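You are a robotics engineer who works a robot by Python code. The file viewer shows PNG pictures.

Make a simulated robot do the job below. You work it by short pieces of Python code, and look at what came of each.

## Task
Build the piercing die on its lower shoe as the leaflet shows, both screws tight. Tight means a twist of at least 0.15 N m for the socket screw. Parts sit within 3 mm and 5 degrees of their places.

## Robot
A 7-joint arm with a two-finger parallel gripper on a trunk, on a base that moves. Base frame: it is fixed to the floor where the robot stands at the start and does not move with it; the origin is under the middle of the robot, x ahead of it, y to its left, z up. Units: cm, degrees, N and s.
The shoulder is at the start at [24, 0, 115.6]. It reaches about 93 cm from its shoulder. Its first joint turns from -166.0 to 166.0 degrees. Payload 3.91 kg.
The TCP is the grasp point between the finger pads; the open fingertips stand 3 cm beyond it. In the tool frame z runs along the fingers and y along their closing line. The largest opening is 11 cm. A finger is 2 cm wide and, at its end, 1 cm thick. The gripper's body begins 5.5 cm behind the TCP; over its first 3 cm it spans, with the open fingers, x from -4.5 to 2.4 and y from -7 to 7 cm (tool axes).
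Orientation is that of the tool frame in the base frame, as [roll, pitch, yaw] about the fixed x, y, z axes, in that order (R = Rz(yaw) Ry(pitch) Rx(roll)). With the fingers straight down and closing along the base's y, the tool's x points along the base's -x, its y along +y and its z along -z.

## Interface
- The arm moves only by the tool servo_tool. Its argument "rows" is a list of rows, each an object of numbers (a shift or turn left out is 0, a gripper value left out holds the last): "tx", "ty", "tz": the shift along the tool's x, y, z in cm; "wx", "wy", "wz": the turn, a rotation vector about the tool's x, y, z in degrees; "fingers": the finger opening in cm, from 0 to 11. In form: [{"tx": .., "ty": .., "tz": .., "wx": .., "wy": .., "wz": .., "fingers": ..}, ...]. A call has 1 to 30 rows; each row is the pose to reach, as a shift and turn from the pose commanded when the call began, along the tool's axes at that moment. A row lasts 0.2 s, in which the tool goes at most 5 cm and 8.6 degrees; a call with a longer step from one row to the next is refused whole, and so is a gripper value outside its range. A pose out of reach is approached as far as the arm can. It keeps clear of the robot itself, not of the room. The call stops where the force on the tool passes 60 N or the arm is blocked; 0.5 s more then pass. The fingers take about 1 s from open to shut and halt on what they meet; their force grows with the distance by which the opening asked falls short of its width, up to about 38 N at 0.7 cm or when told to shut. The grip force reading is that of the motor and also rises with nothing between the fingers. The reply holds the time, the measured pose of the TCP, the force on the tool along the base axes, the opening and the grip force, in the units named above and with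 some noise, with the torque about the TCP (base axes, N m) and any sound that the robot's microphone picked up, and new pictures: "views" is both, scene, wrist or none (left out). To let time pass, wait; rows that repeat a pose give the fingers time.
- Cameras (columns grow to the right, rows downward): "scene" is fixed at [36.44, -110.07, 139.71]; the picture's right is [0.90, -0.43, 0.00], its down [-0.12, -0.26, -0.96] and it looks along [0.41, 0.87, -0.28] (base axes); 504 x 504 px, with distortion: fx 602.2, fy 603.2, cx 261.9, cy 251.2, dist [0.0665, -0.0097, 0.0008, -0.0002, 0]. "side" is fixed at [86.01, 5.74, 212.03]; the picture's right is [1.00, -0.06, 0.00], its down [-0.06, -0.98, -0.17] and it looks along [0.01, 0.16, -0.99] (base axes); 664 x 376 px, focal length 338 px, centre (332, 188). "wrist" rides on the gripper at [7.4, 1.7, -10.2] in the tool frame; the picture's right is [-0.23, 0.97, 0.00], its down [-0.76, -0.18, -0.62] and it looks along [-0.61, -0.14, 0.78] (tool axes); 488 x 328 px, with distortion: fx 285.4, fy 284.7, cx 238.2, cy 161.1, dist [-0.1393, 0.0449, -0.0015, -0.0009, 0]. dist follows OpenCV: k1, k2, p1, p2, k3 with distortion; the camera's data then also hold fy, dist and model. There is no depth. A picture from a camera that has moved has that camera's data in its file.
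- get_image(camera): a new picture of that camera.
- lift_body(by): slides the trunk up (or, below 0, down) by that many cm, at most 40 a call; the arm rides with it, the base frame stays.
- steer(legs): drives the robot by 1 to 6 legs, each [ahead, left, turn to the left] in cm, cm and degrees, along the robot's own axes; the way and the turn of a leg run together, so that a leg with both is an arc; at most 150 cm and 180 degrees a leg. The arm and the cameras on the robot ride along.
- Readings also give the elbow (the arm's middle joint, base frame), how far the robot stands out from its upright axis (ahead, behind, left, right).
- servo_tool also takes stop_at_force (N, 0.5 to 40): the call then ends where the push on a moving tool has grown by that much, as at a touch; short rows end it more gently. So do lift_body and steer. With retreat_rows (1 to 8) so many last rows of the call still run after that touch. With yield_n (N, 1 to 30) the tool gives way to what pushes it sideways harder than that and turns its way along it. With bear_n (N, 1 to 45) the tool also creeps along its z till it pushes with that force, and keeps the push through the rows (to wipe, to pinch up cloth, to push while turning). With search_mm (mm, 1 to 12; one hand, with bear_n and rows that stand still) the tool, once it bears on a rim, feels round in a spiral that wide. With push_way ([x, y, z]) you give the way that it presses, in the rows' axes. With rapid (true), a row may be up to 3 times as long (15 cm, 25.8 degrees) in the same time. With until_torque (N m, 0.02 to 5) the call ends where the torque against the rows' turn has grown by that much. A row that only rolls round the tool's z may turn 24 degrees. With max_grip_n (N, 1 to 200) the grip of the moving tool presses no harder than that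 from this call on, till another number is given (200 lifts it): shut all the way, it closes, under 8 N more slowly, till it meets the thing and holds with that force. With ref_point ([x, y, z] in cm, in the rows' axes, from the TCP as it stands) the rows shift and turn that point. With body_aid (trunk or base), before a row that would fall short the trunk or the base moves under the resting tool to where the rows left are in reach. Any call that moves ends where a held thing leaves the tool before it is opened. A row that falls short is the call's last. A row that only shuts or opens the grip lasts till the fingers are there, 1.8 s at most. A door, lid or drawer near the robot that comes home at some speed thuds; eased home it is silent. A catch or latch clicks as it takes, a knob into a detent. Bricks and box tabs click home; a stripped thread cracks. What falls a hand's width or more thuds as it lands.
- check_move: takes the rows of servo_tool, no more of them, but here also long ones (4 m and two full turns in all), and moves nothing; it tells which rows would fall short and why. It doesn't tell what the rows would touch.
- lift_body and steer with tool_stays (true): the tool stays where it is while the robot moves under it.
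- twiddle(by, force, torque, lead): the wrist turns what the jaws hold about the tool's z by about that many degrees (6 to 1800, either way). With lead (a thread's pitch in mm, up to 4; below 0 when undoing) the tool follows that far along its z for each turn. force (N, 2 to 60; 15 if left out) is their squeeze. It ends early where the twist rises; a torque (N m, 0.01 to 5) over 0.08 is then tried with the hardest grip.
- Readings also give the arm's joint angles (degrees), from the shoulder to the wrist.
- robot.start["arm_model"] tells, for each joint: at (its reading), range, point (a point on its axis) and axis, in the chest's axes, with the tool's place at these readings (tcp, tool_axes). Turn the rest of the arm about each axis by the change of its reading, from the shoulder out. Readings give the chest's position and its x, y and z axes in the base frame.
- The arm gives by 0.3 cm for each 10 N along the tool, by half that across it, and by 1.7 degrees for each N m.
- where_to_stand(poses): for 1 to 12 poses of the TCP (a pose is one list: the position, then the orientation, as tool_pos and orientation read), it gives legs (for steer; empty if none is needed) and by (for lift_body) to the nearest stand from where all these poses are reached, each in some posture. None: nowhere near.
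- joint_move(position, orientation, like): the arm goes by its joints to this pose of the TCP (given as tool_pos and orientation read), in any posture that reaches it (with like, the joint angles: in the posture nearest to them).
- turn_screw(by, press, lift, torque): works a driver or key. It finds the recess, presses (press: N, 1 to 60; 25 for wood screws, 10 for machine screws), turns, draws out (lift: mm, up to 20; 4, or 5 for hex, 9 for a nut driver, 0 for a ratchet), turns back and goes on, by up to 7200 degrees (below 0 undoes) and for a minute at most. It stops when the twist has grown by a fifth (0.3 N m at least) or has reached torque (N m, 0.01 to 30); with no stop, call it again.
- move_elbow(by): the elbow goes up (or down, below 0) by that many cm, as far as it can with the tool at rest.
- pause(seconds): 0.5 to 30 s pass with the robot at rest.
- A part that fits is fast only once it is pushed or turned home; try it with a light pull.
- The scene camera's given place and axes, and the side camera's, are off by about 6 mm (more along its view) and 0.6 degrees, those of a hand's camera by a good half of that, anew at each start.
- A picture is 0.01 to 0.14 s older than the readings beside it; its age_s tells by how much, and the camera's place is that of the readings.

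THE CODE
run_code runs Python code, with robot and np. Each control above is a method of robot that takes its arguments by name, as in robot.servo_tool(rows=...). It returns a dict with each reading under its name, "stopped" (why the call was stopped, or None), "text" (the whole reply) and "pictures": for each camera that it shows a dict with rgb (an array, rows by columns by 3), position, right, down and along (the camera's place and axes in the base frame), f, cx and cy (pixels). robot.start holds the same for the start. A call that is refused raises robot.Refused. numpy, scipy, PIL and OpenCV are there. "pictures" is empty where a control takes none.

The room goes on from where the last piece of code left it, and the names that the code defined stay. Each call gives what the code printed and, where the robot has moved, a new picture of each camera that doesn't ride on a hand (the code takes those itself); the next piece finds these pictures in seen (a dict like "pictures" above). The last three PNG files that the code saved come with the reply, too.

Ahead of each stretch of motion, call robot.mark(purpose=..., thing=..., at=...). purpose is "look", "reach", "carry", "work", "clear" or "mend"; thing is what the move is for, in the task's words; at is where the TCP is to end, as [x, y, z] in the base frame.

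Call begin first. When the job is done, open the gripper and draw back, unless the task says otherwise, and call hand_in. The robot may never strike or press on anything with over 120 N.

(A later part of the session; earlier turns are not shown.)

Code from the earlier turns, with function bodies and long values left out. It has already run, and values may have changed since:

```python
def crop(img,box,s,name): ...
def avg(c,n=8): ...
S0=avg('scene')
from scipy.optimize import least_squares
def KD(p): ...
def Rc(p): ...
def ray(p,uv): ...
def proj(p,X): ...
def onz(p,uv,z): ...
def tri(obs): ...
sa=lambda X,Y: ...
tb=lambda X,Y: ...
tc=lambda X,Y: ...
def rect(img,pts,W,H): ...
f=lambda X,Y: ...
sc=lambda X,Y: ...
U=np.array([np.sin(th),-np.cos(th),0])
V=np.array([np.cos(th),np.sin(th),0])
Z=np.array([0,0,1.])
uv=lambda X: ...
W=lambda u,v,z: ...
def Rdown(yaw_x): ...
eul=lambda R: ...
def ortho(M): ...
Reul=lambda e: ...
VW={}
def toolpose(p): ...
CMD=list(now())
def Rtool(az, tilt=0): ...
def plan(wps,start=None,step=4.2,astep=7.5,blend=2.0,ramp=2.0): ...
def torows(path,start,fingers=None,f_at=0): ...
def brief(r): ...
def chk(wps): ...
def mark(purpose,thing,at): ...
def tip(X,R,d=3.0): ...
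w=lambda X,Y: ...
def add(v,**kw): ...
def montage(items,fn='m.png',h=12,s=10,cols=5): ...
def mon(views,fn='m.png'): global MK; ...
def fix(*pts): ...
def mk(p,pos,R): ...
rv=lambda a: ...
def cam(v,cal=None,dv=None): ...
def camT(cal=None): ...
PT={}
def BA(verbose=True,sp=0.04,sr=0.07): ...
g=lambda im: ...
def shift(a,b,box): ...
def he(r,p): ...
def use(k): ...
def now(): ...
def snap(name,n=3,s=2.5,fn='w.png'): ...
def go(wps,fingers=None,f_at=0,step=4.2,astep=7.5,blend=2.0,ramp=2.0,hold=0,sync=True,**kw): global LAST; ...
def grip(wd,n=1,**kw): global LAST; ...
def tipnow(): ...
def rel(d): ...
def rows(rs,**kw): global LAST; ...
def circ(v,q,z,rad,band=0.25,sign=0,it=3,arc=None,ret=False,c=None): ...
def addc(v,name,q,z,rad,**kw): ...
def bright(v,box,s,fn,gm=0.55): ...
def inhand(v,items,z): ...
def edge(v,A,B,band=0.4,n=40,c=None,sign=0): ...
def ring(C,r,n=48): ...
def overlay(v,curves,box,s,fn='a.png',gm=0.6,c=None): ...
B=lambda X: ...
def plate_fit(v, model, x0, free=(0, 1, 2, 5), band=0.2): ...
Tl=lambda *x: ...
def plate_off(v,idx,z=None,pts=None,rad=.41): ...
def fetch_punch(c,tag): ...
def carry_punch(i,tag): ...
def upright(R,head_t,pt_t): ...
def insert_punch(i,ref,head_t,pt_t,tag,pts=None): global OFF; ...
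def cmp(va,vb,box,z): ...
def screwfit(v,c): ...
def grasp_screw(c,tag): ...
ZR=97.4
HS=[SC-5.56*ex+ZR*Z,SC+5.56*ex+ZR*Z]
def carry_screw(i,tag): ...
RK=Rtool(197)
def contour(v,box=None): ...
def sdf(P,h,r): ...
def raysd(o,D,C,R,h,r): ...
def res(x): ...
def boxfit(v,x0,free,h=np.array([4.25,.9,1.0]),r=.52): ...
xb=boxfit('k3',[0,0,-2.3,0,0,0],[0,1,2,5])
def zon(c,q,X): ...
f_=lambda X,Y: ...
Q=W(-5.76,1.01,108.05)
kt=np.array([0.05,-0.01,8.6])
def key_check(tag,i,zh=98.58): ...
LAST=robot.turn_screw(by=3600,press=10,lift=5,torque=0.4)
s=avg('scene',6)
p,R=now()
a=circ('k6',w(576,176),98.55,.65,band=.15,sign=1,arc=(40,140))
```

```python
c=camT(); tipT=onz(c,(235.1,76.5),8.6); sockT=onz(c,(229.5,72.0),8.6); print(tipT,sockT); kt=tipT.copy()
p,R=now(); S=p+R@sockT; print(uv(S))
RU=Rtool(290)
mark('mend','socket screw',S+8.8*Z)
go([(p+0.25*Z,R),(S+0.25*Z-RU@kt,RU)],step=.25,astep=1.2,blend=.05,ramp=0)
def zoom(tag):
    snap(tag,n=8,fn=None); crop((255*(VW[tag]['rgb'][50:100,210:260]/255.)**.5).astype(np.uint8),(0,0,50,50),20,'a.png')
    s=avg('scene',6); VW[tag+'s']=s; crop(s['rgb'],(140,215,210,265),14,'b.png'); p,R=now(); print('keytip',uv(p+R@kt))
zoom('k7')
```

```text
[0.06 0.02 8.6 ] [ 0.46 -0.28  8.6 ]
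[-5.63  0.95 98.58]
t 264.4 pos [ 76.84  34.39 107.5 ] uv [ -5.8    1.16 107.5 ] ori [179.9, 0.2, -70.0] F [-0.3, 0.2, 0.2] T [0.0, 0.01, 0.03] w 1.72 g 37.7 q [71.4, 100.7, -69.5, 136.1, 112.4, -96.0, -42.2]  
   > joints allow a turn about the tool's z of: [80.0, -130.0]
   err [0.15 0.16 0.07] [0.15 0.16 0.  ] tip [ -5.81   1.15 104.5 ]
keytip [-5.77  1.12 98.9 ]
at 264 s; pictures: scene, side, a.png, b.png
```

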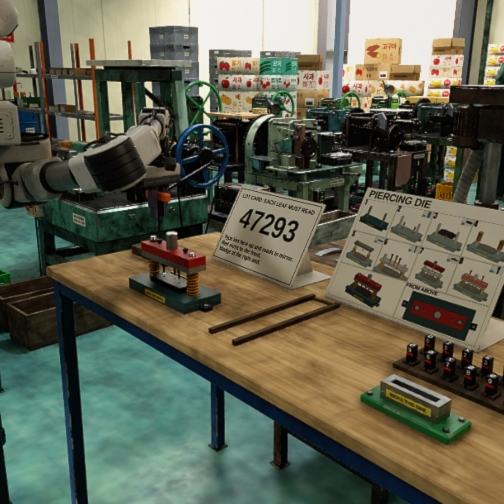

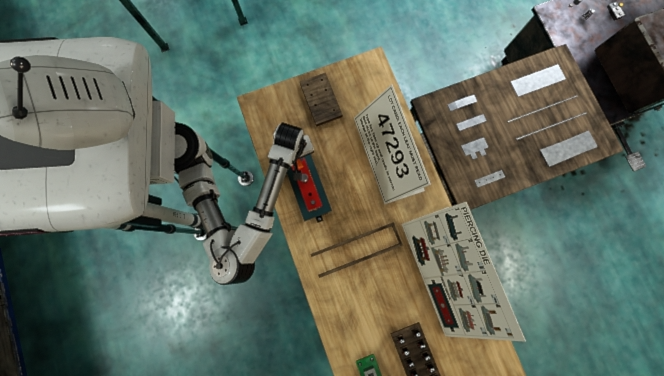

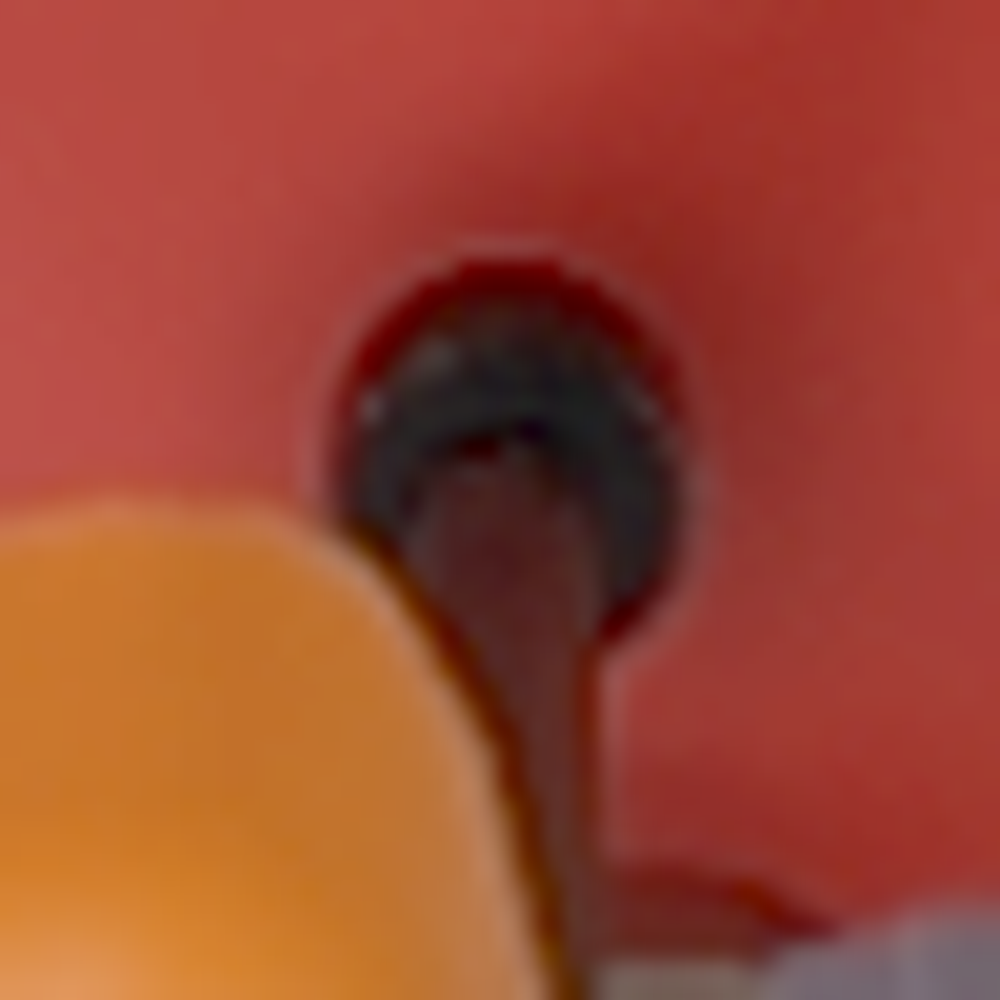

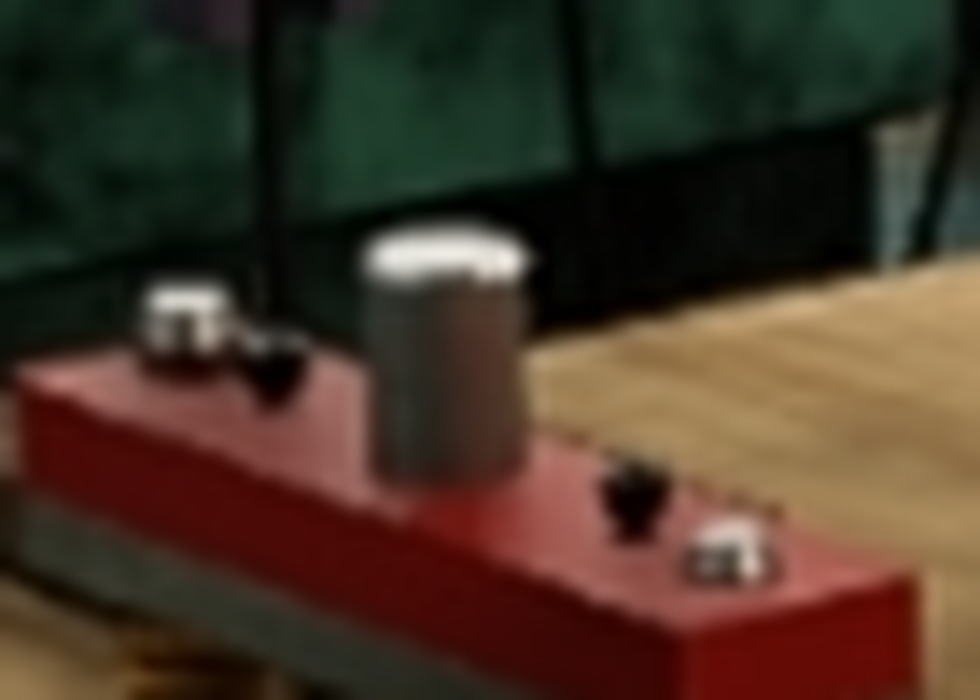

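```python
mark('work','socket screw',now()[0]-0.7*Z)
KT=[float(x) for x in kt]
rows([dict(tz=0.15),dict(tz=0.3)]+[dict(tz=0.3,wz=float(a)) for a in np.arange(4,73,4)],bear_n=7,ref_point=KT)
zoom('k8')
```

```text
t 268.8 pos [ 76.81  34.4  106.97] uv [ -5.82   1.13 106.97] ori [-179.9, 0.0, -142.0] F [-0.7, 1.0, 8.7] T [0.05, 0.08, 0.01] w 1.72 g 37.9 q [74.4, 109.7, -73.2, 136.2, 115.5, -86.9, 26.2]  
   > joints allow a turn about the tool's z of: [30.0, -200.0]
   tip [ -5.81   1.13 103.97]
keytip [-5.8   1.08 98.37]
at 269 s; pictures: scene, side, a.png, b.png
```

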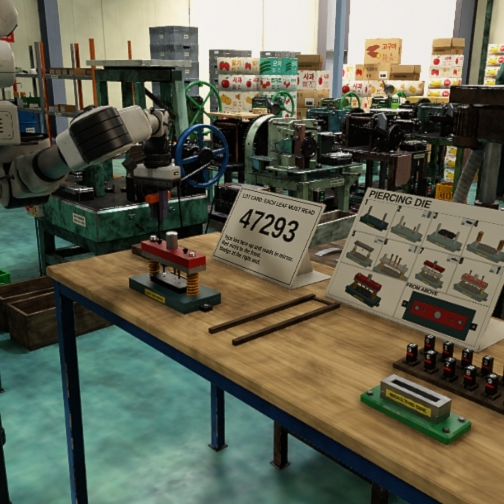

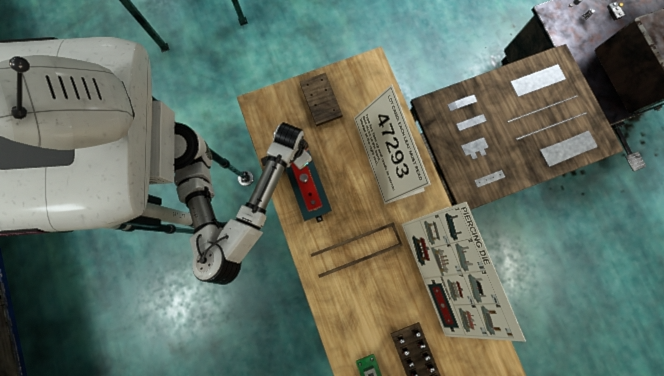

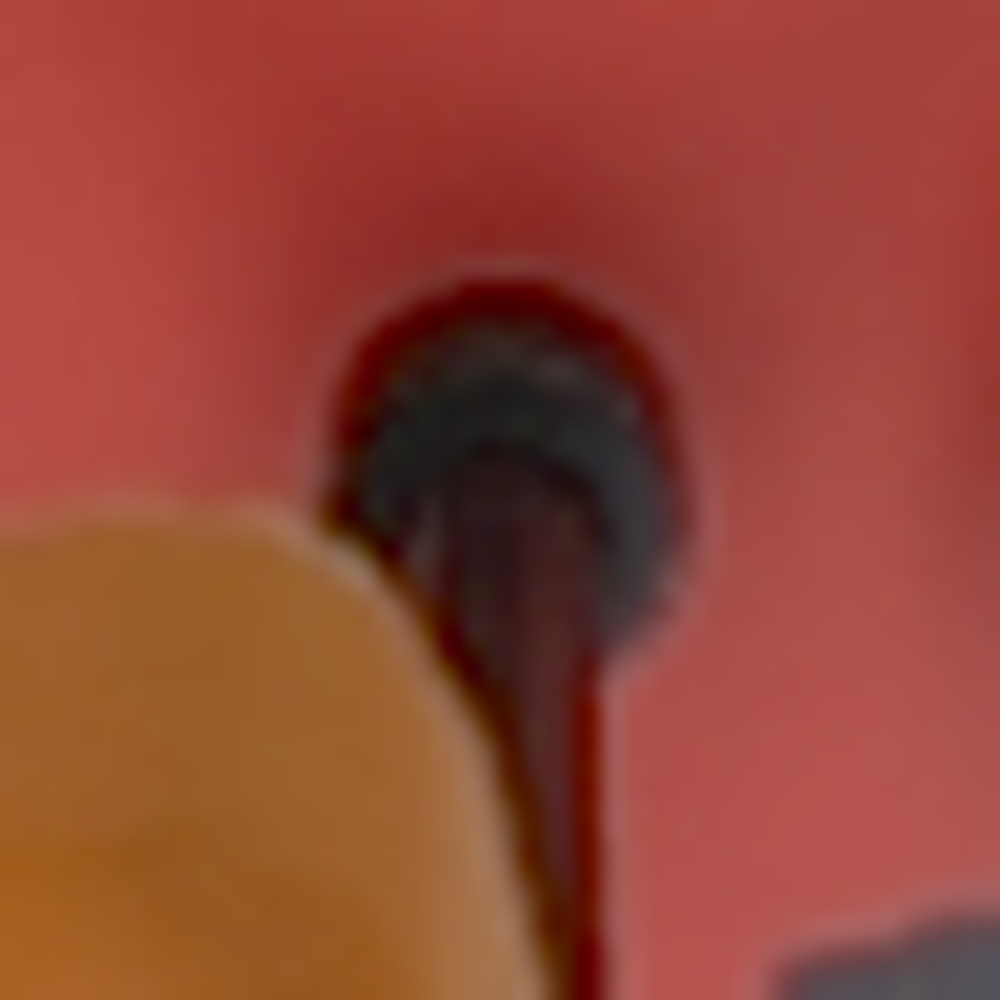

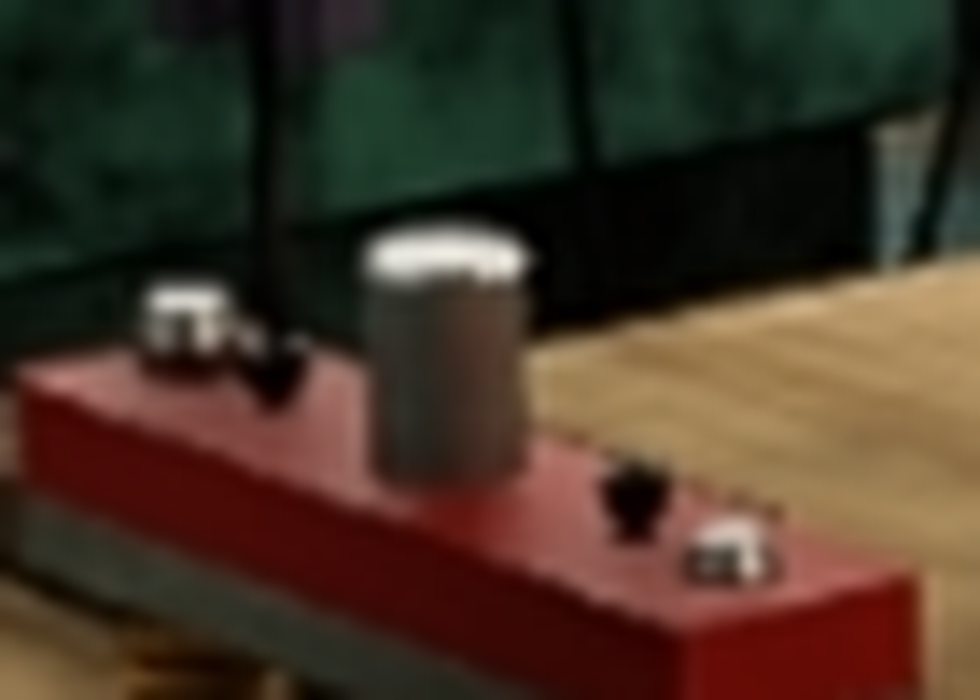

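```python
H,e=key_check('k8b',0)
for t in ['k7s','k8s']:
    im=(255*(VW[t]['rgb'][175:250,135:185]/255.)**.6).astype(np.uint8); VW[t]['c']=im
crop(np.hstack([VW['k7s']['c'],VW['k8s']['c']]),(0,0,100,75),14,'b.png')
CMD[:]=now(); p,R=now(); chk([(p,R@rv([0,0,a])) for a in (30,60,90,120)])
```

```text
(np.float64(1.4118410467777651), np.float64(1.0)) (np.float64(1.2059399078740185), np.float64(1.0))
frame off -0.16111456290937523 -0.007593224248318071 0.09637203802374572 [ 0.   -0.24 -0.01  0.24]
tip-head 0.025570579831094502 0.07207772574265249 -0.3063941832353265
every row is in reach
at 269 s; pictures: scene, side, w.png, a.png, b.png
```

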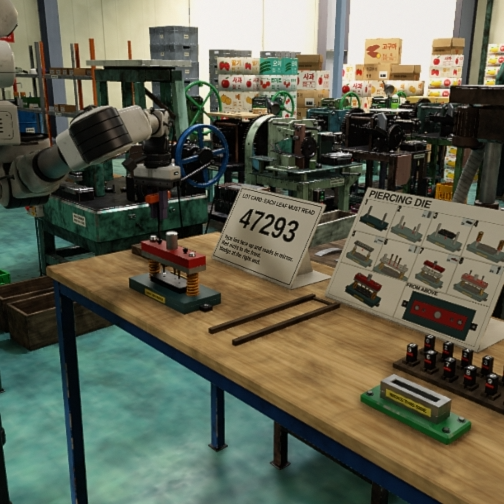

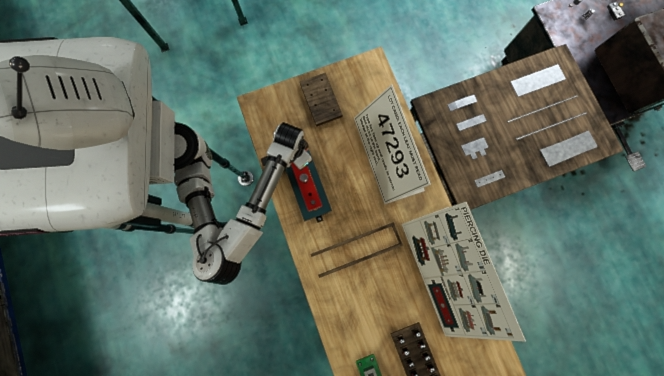

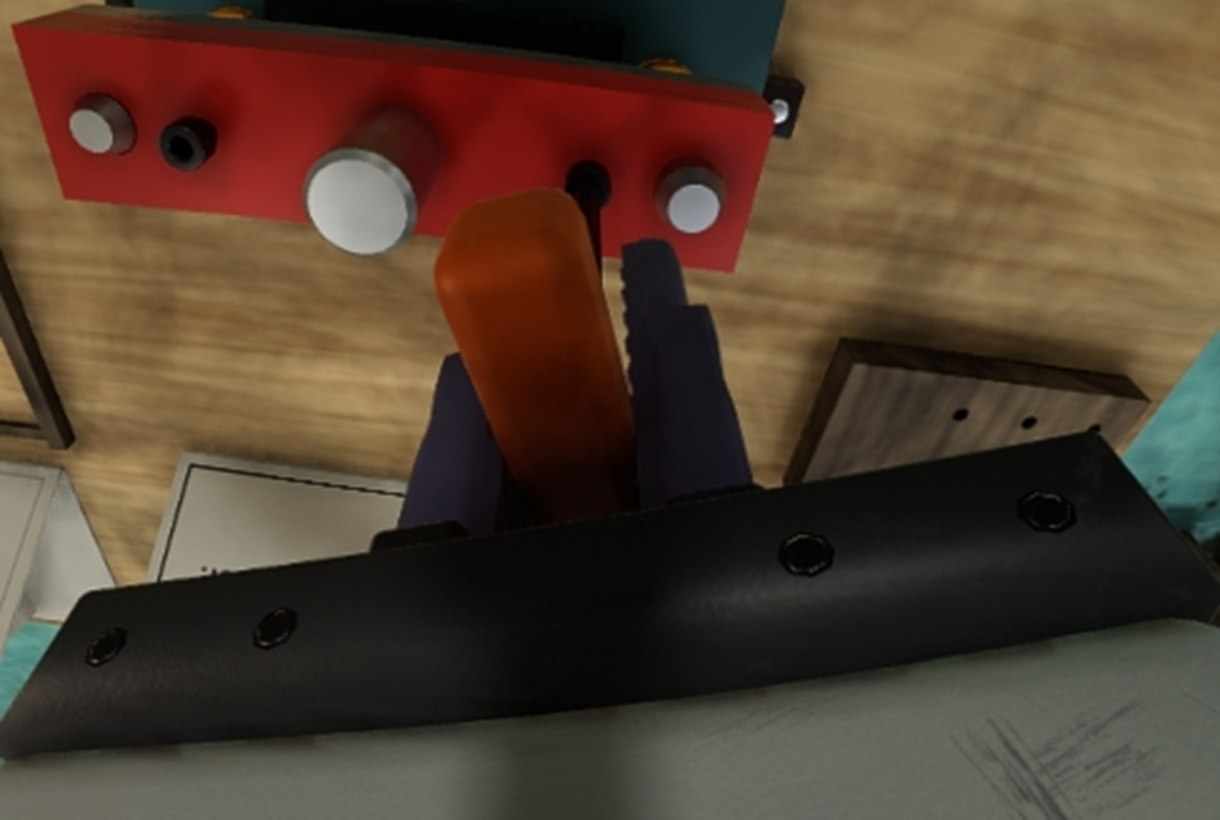

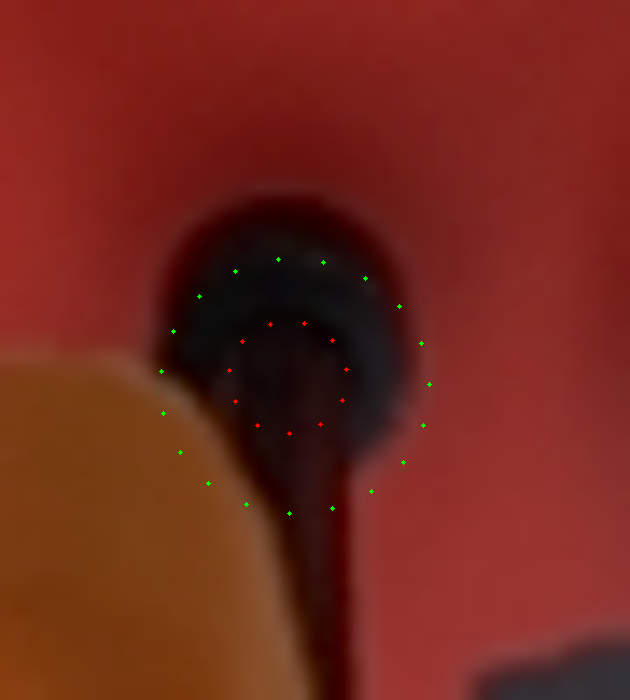

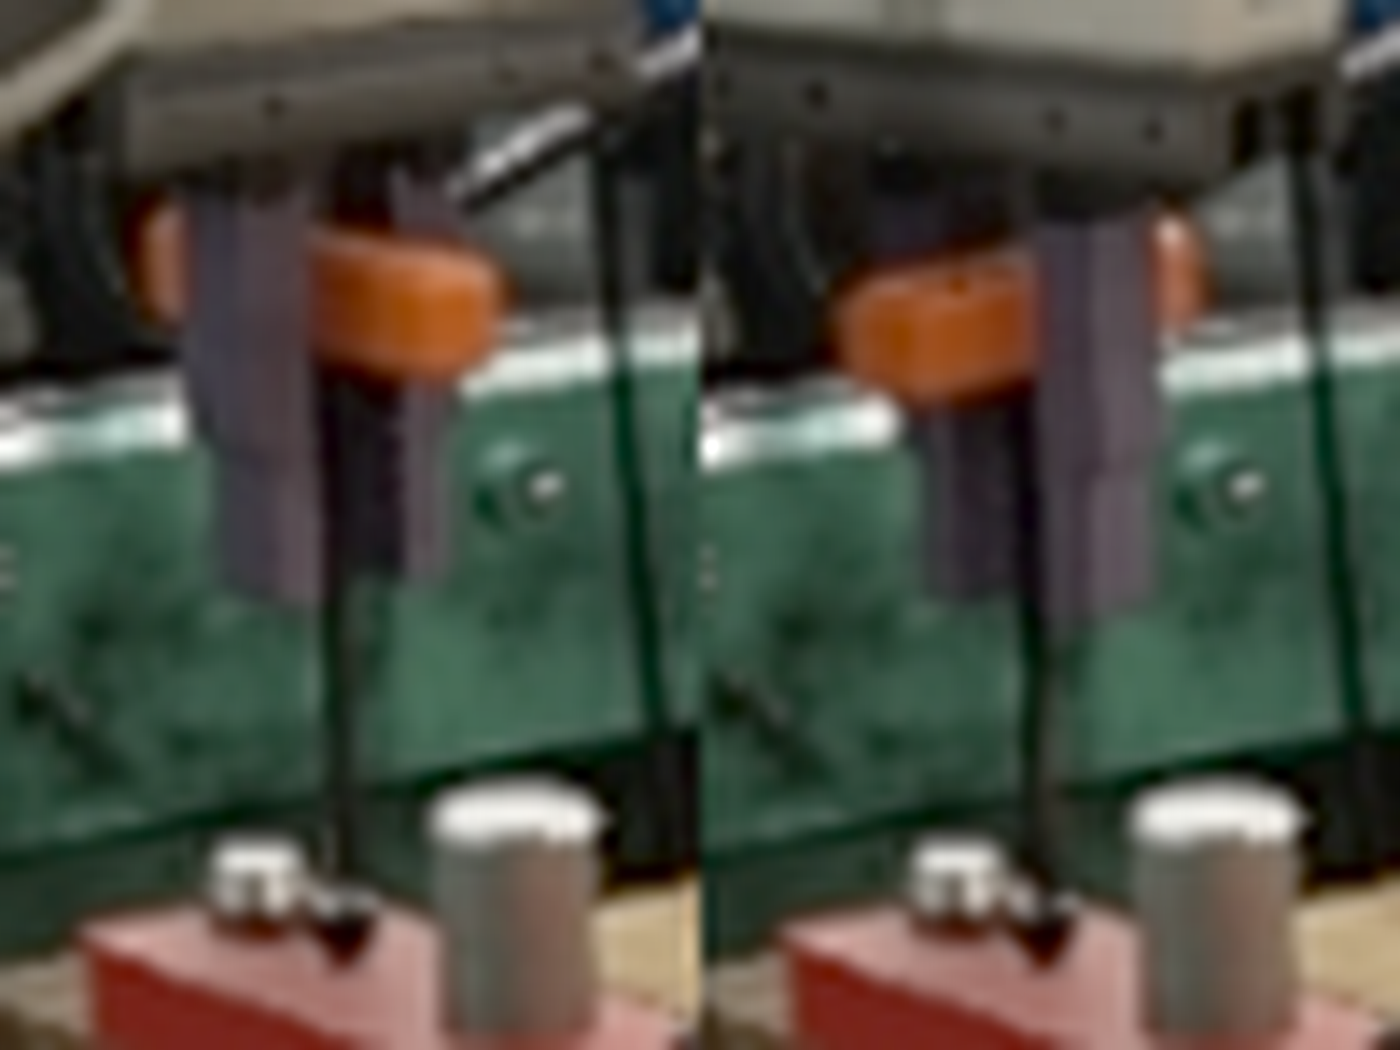

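```python
zb=87.46
for v,qs in [('k4',[(975,358),(1122,330),(1197,316)]),('k5',[(994,382),(1148,352)])]:
    X=[circ(v,w(*q),zb,.37 if i==0 else .46,sign=1,band=.25) for i,q in enumerate(qs)]; print(v,[uv(x[1]) for x in X],[round(x[2],2) for x in X])
for v,qs in [('k3',[(947,152),(1126,119)]),('k2',[(943,149),(1119,117)])]:
    X=[circ(v,w(*q),zb,.46,sign=1)[1] for q in qs]; p,R=VW[v]['tp'],VW[v]['tR']; print(v,[uv(x) for x in X],[R.T@(x-p) for x in X])
# scene: shaft centre line by background subtraction
bg=S0['rgb'].astype(float).sum(2)
for t in ['k4s','k7s','k8s']:
    im=VW[t]['rgb'].astype(float).sum(2); rat=im/bg; k=np.median(rat[205:228,168:176]); d=np.clip(1-rat/k,0,1); d[d<.2]=0
    xs=np.arange(154,163); out=[]
    for y0 in (213,218,222): a=d[y0:y0+4,154:163].sum(0); out.append((a@xs/a.sum(),y0+1.5))
    v=t[:-1]; p,R=VW[v]['tp'],VW[v]['tR']; ax=proj(cam('S0'),[p+R@[0,0,z] for z in (3,9)])
    print(t,[round(x-np.interp(y,ax[:,1],ax[:,0]),2) for x,y in out],np.array(out)[:,0])
    if t=='k4s': print(d[222:231,156:161].sum(1))
print(proj(cam('S0'),[HS[0]+z*Z for z in (0,1.2,5)]))
```

```text
k4 [array([-24.11,  21.17,  87.46]), array([-33.11,  21.24,  87.46]), array([-37.65,  21.23,  87.46])] [np.float64(0.63), np.float64(0.89), np.float64(0.89)]
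k5 [array([-23.96,  20.96,  87.46]), array([-32.92,  21.02,  87.46])] [np.float64(0.65), np.float64(0.91)]
k3 [array([-33.06,  21.16,  87.46]), array([-37.54,  21.18,  87.46])] [array([0.05, 8.96, 6.47]), array([ 0.05, 13.45,  6.47])]
k2 [array([-33.09,  21.25,  87.46]), array([-37.61,  21.26,  87.46])] [array([-0.08,  9.09,  6.97]), array([-0.08, 13.61,  6.97])]
code95:10: RuntimeWarning: divide by zero encountered in divide
  im=VW[t]['rgb'].astype(float).sum(2); rat=im/bg; k=np.median(rat[205:228,168:176]); d=np.clip(1-rat/k,0,1); d[d<.2]=0
code95:10: RuntimeWarning: invalid value encountered in divide
  im=VW[t]['rgb'].astype(float).sum(2); rat=im/bg; k=np.median(rat[205:228,168:176]); d=np.clip(1-rat/k,0,1); d[d<.2]=0
k4s [np.float64(-0.01), np.float64(0.12), np.float64(0.0)] [157.5  157.86 157.91]
[2.01 2.1  2.03 2.04 1.96 0.53 0.   0.   0.  ]
k7s [np.float64(1.65), np.float64(0.36), np.float64(0.26)] [159.83 158.69 158.75]
k8s [np.float64(-0.99), np.float64(0.03), np.float64(0.16)] [157.21 158.32 158.62]
[[159.21 243.17]
 [159.02 238.63]
 [158.39 224.11]]
at 269 s; pictures: none, as the robot has not moved
```

```python
kt=np.array([0.08,0.02,8.5]); KT=[float(x) for x in kt]
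a=rel(-0.03*U-0.07*V)
rows([dict(a,wz=float(-x)) for x in np.arange(3,76,3)],bear_n=12,ref_point=KT)
zoom('k9')
```

```text
t 274.2 pos [ 76.77  34.45 107.12] uv [ -5.87   1.11 107.12] ori [-179.9, 0.0, -67.1] F [-0.6, 1.4, 12.7] T [0.04, 0.03, 0.01] w 1.72 g 37.4 q [69.5, 95.4, -68.1, 136.5, 109.8, -100.8, -42.8]  
   > joints allow a turn about the tool's z of: [120.0, -130.0]
   tip [ -5.88   1.11 104.12]
keytip [-5.79  1.11 98.62]
at 274 s; pictures: scene, side, a.png, b.png
```

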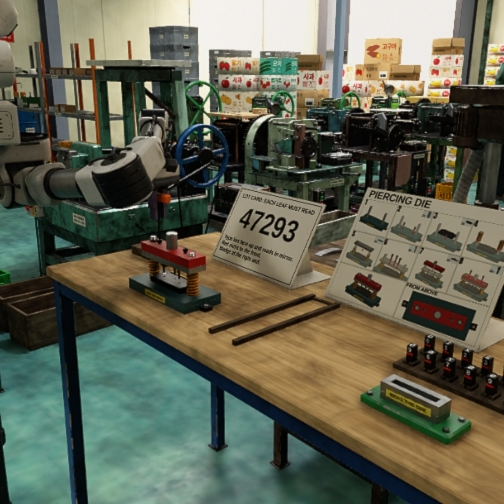

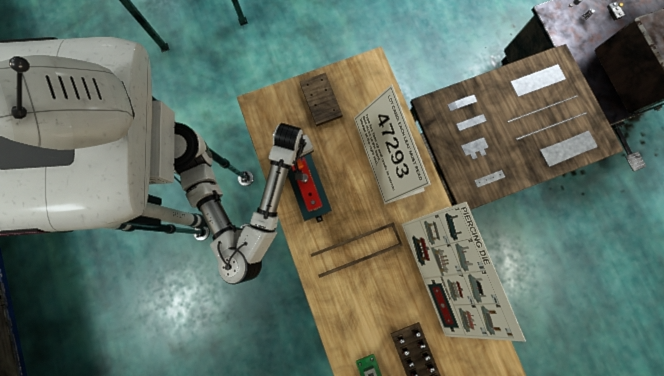

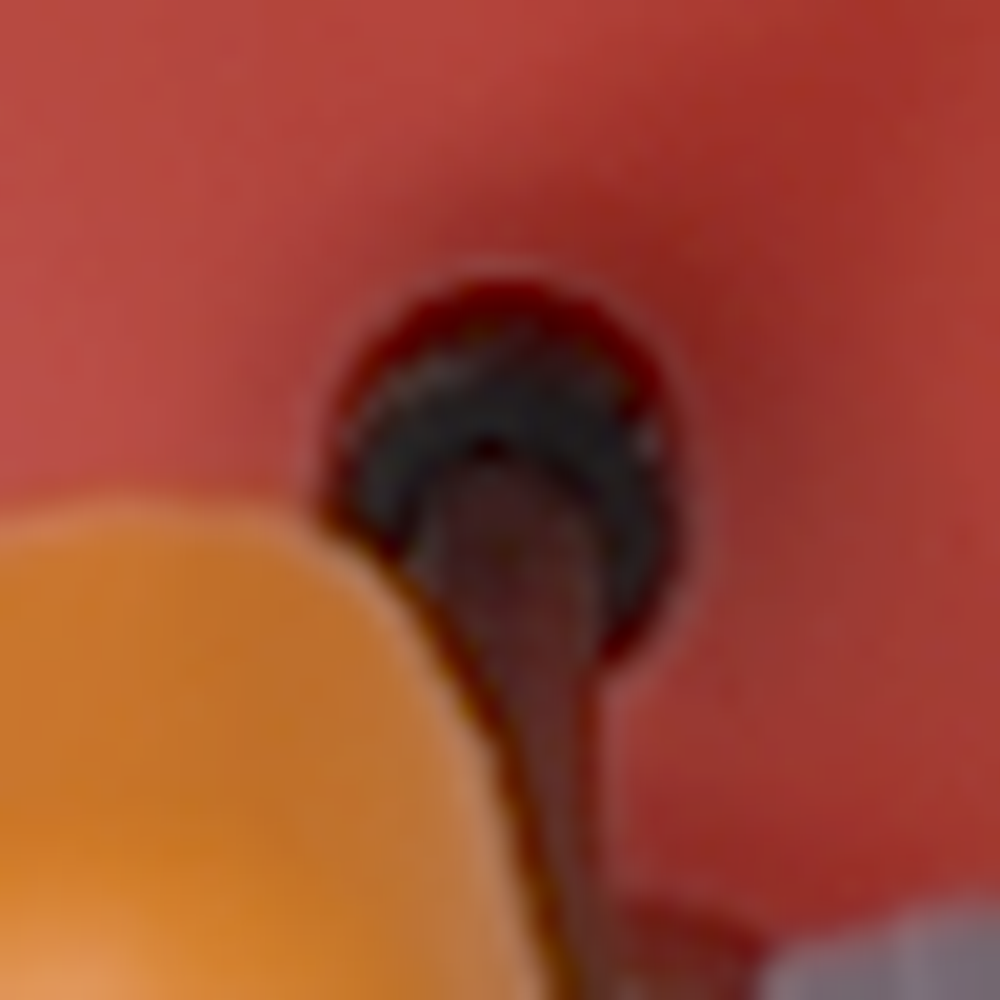

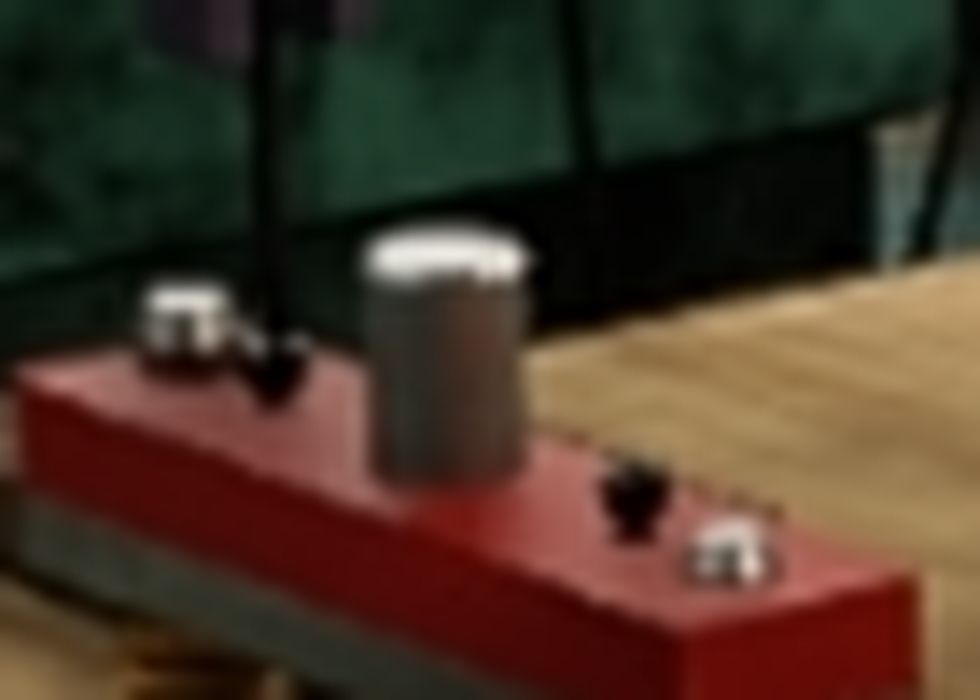

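```python
rows([dict(tz=-0.4),dict(tz=-0.7),dict(tz=-0.7,wz=-10),dict(tz=-0.7,wz=-22),dict(tz=-0.4,wz=-22),dict(tz=-0.1,wz=-22),dict(tz=0.05,wz=-22)])
zoom('k10')
def strip(tags,fn='c.png',gm=.45):
    crop((255*(np.hstack([VW[t]['rgb'][58:94,220:250] for t in tags])/255.)**gm*1.5).clip(0,255).astype(np.uint8),(0,0,30*len(tags),36),13,fn)
strip(['k7','k8','k9','k10'])
```

```text
t 275.8 pos [ 76.72  34.44 106.73] uv [ -5.88   1.06 106.73] ori [179.8, 0.1, -45.1] F [0.1, 0.6, 4.1] T [0.02, 0.0, 0.02] w 1.72 g 38.7 q [70.9, 98.9, -70.0, 136.7, 110.9, -96.8, -66.2]  
   > joints allow a turn about the tool's z of: [100.0, -110.0]
   tip [ -5.88   1.04 103.73]
keytip [-5.8   1.04 98.23]
at 276 s; pictures: scene, side, a.png, b.png, c.png
```

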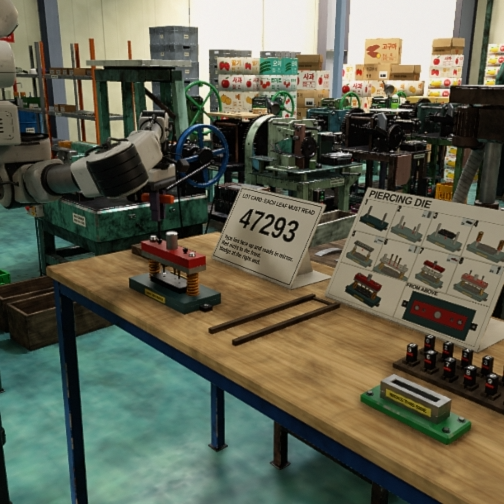

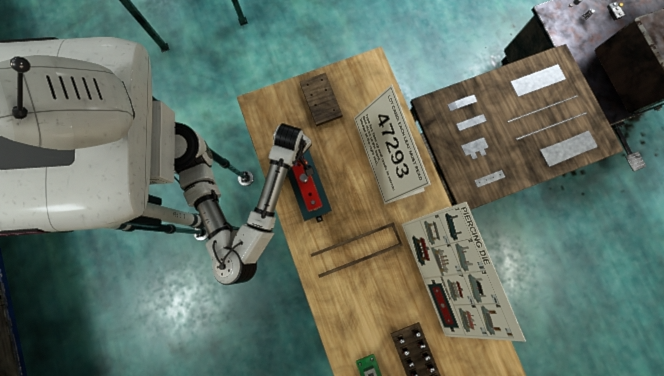

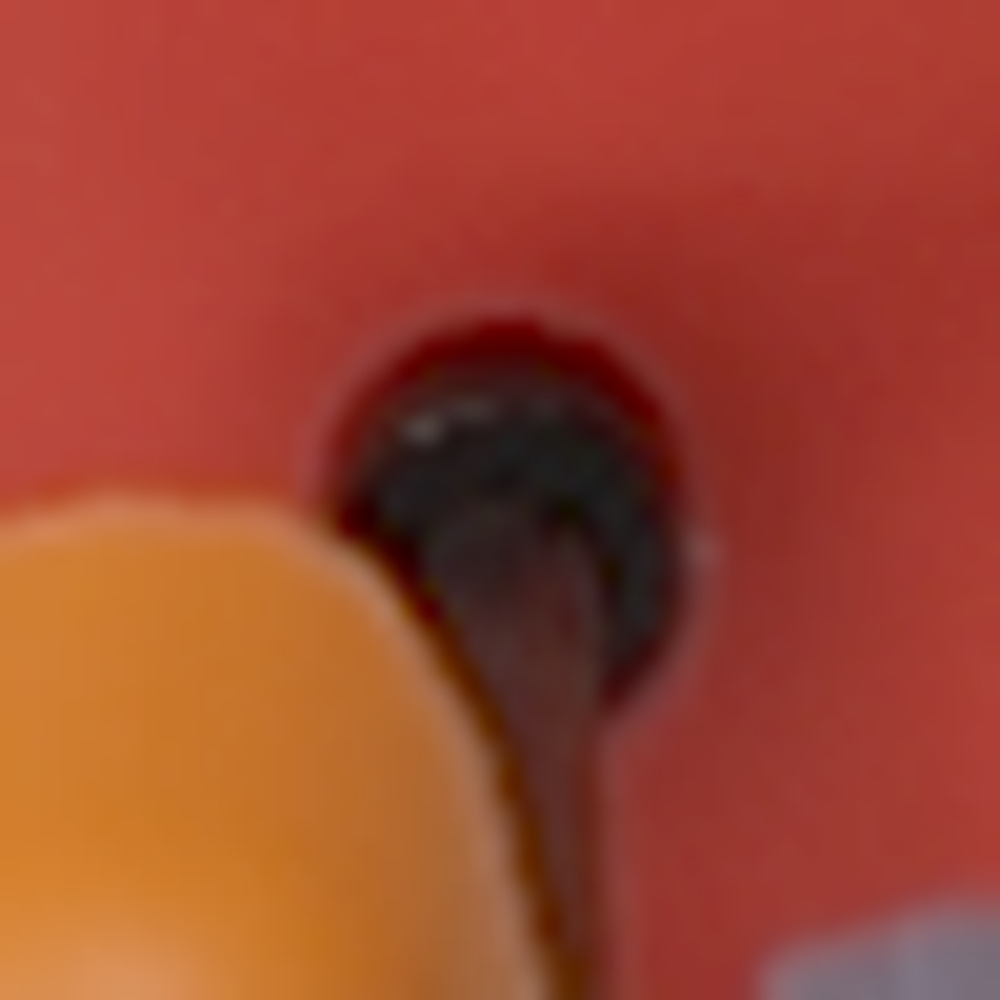

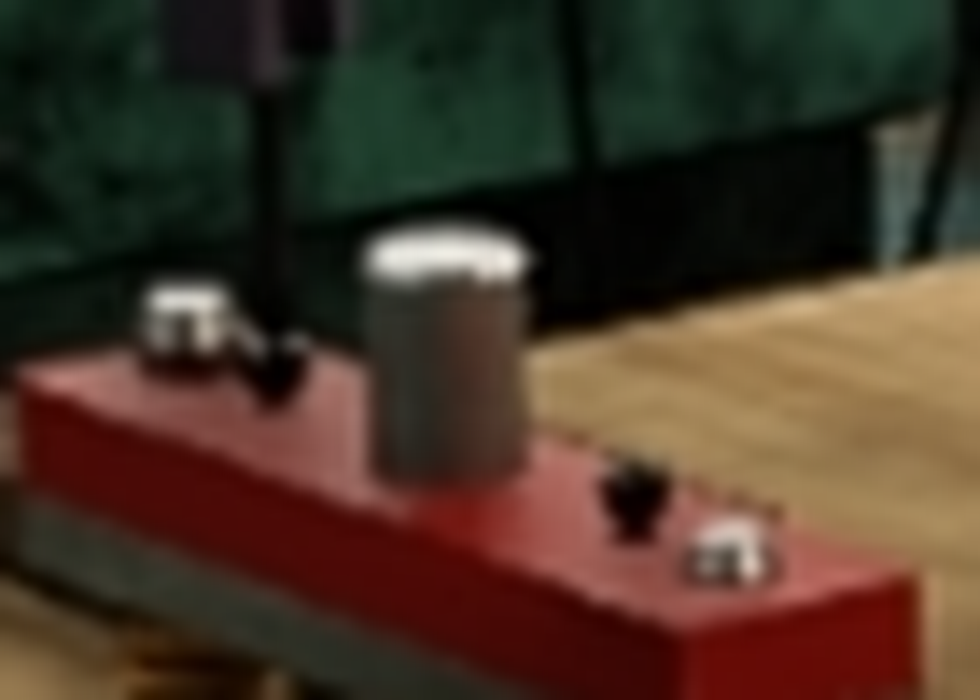

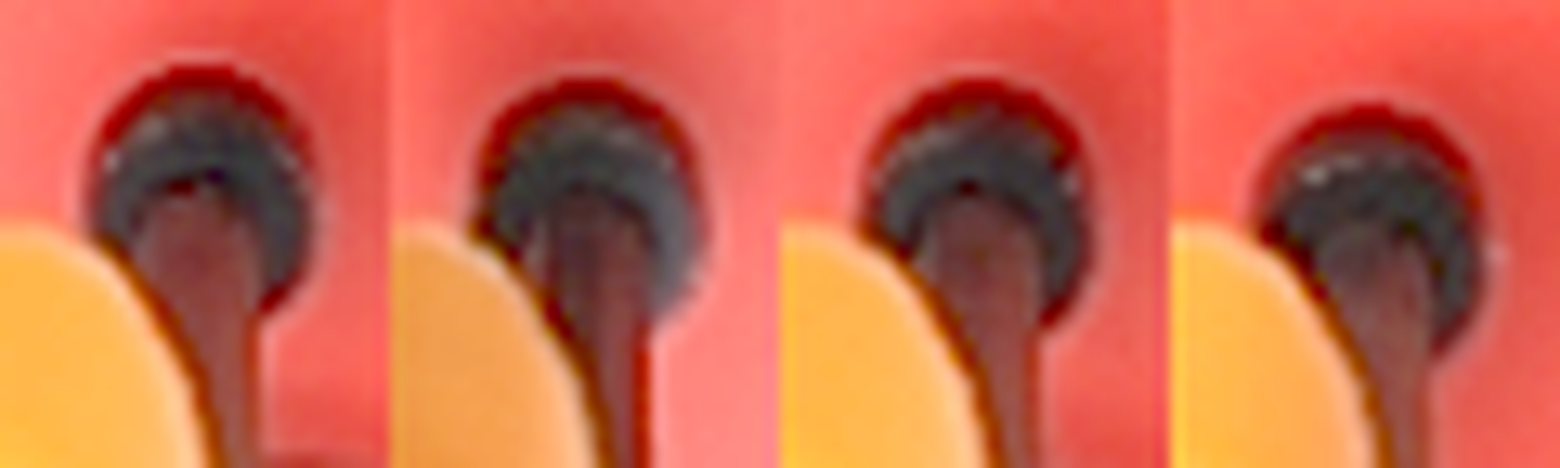

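```python
def stroke(ang=183,st=12,tq=0.2,**kw):
    n=int(np.ceil(ang/st)); r=rows([dict(wz=float(a)) for a in np.linspace(0,ang,n+1)[1:]],until_torque=tq,**kw); return r
stroke(180,bear_n=7)
zoom('k11'); strip(['k9','k10','k11'])
```

```text
t 279.2 pos [ 76.81  34.28 106.72] uv [ -5.7    1.09 106.72] ori [-179.9, 0.2, 135.3] F [1.0, -2.1, 8.0] T [-0.1, -0.14, -0.01] w 1.72 g 38.2 q [77.0, 117.9, -76.2, 136.6, 118.8, -78.8, 105.0]  
   > joints allow a turn about the tool's z of: [0.0, -290.0]
   tip [ -5.69   1.09 103.72]
keytip [-5.75  1.08 98.22]
at 279 s; pictures: scene, side, a.png, b.png, c.png
```

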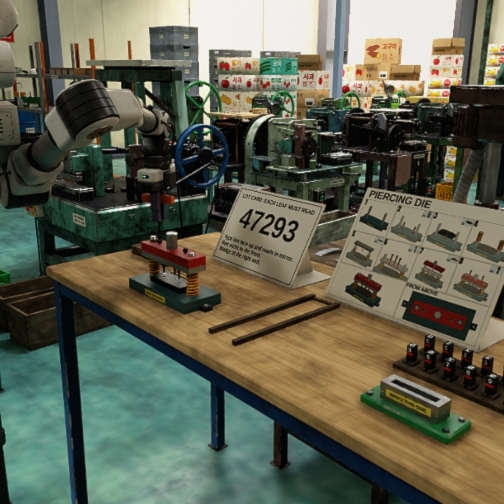

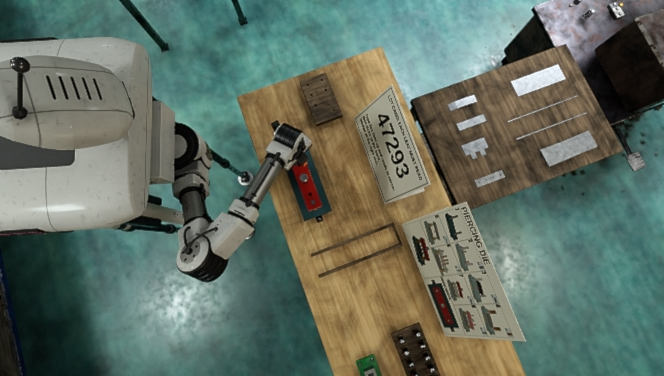

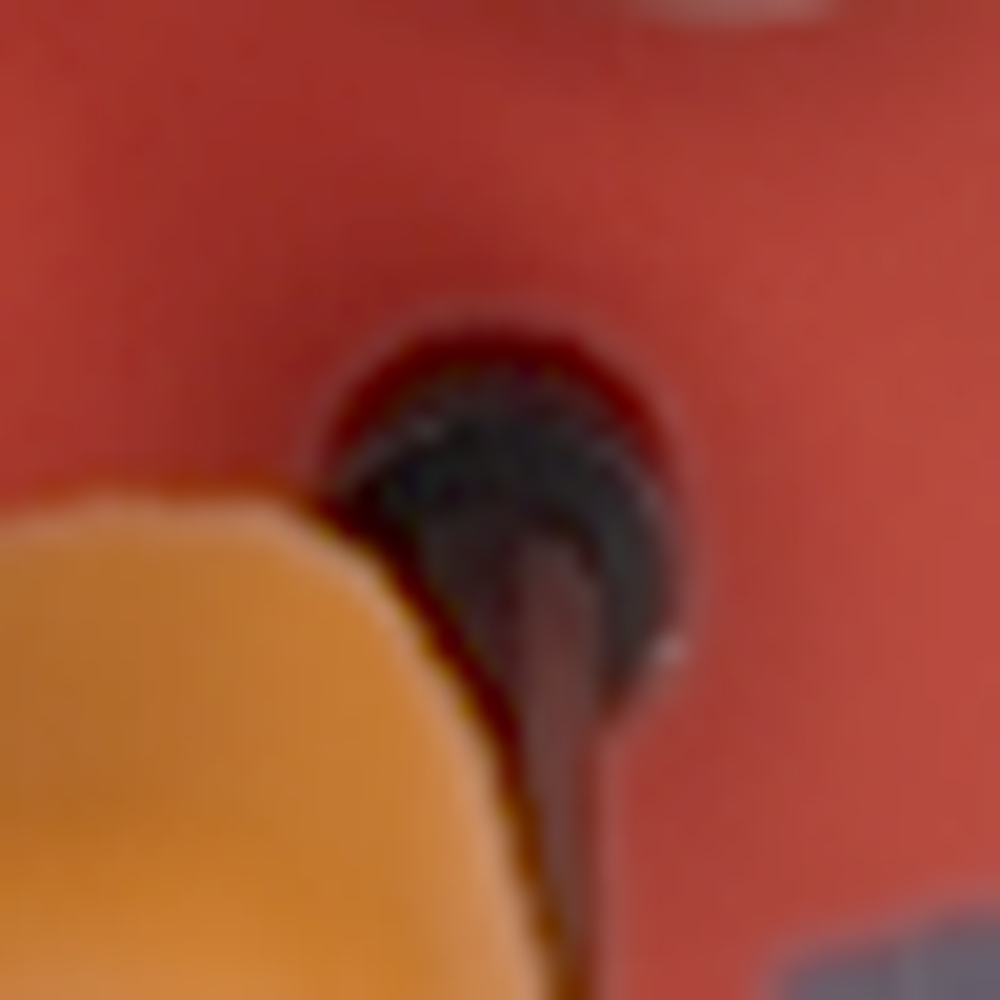

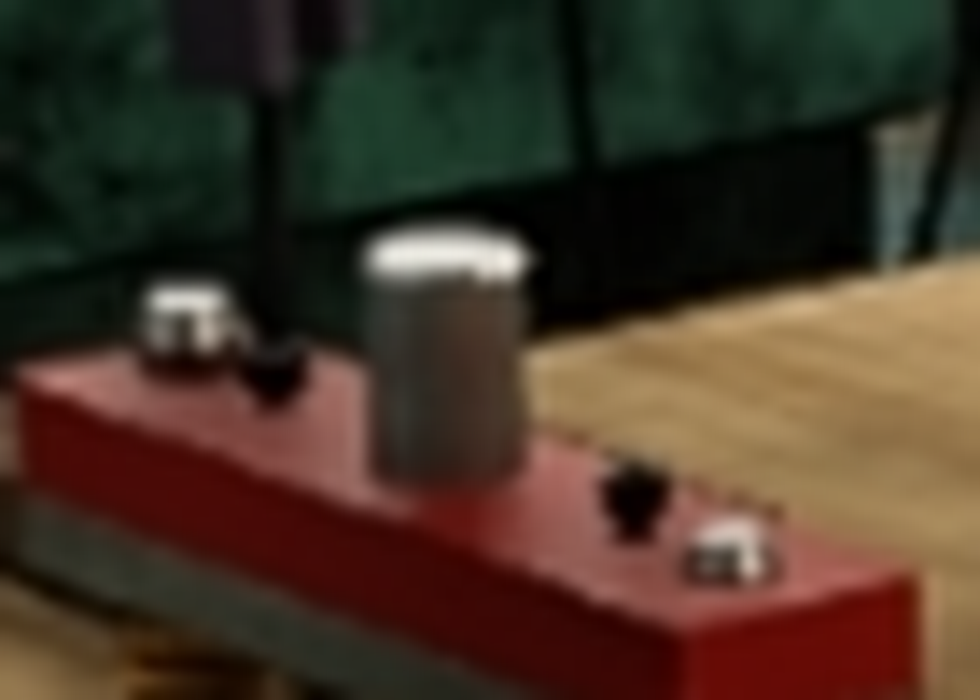

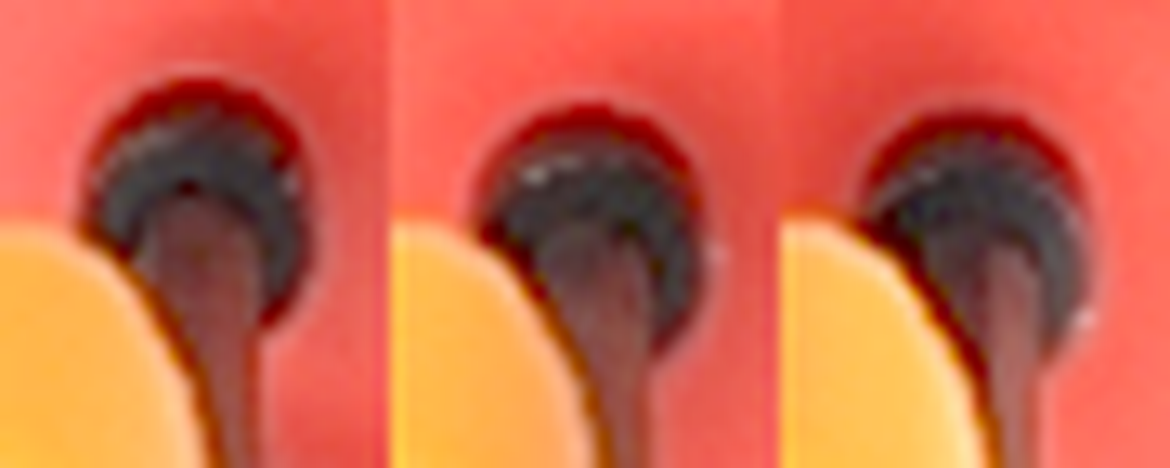

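```python
def headrow():
    im=avg('wrist',2)['rgb'].astype(float)[:,232:239,0].mean(1); ys=np.arange(56,72); gr=-np.diff(im[56:73]); gr=np.clip(gr-0.35*gr.max(),0,None); return float((ys+.5)@gr/gr.sum())
def q(rs,**kw):
    global LAST
    LAST=r=robot.servo_tool(rows=rs,**kw); p,R=now()
    print(' t',r['time'],'tip',uv(p+R@kt),'az %.0f'%(r['orientation'][2]%360),'F',r['force'],'T',r['ft_torque'],'w',r['width'],'q2',r['joint angles'][1],r['stopped'] or '',[l for l in r['text'].split('\n') if 'sound' in l or 'hear' in l]); return r
def back(ang=182,up=0.9,down=0.8):
    n=int(np.ceil(ang/23.5))
    q([dict(tz=-0.5),dict(tz=-up)]+[dict(tz=-up,wz=float(-a)) for a in np.linspace(0,ang,n+1)[1:]]+[dict(tz=-up+d*down,wz=-float(ang)) for d in (0.15,0.6,1)])
    h=headrow(); print('   headrow %.2f'%h); return h
def stroke(ang=182,st=13,tq=0.2,bear=7):
    n=int(np.ceil(ang/st)); r=q([dict(wz=float(a)) for a in np.linspace(0,ang,n+1)[1:]],until_torque=tq,bear_n=bear); print('   headrow %.2f'%headrow()); return r
print(headrow())
h=back()
if h>64.9: stroke()
zoom('k12'); strip(['k9','k11','k12'])
```

```text
66.08034026465029
 t 282.1 tip [-5.76  1.08 98.16] az 317 F [-0.6, 0.4, 2.1] T [0.06, 0.06, -0.01] w 1.72 q2 98.1  []
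   headrow 66.20
 t 285.3 tip [-5.78  1.09 98.04] az 135 F [0.6, -1.2, 5.5] T [-0.12, -0.05, 0.0] w 1.72 q2 118.1  []
   headrow 66.21
keytip [-5.78  1.09 98.04]
at 285 s; pictures: scene, side, a.png, b.png, c.png
```

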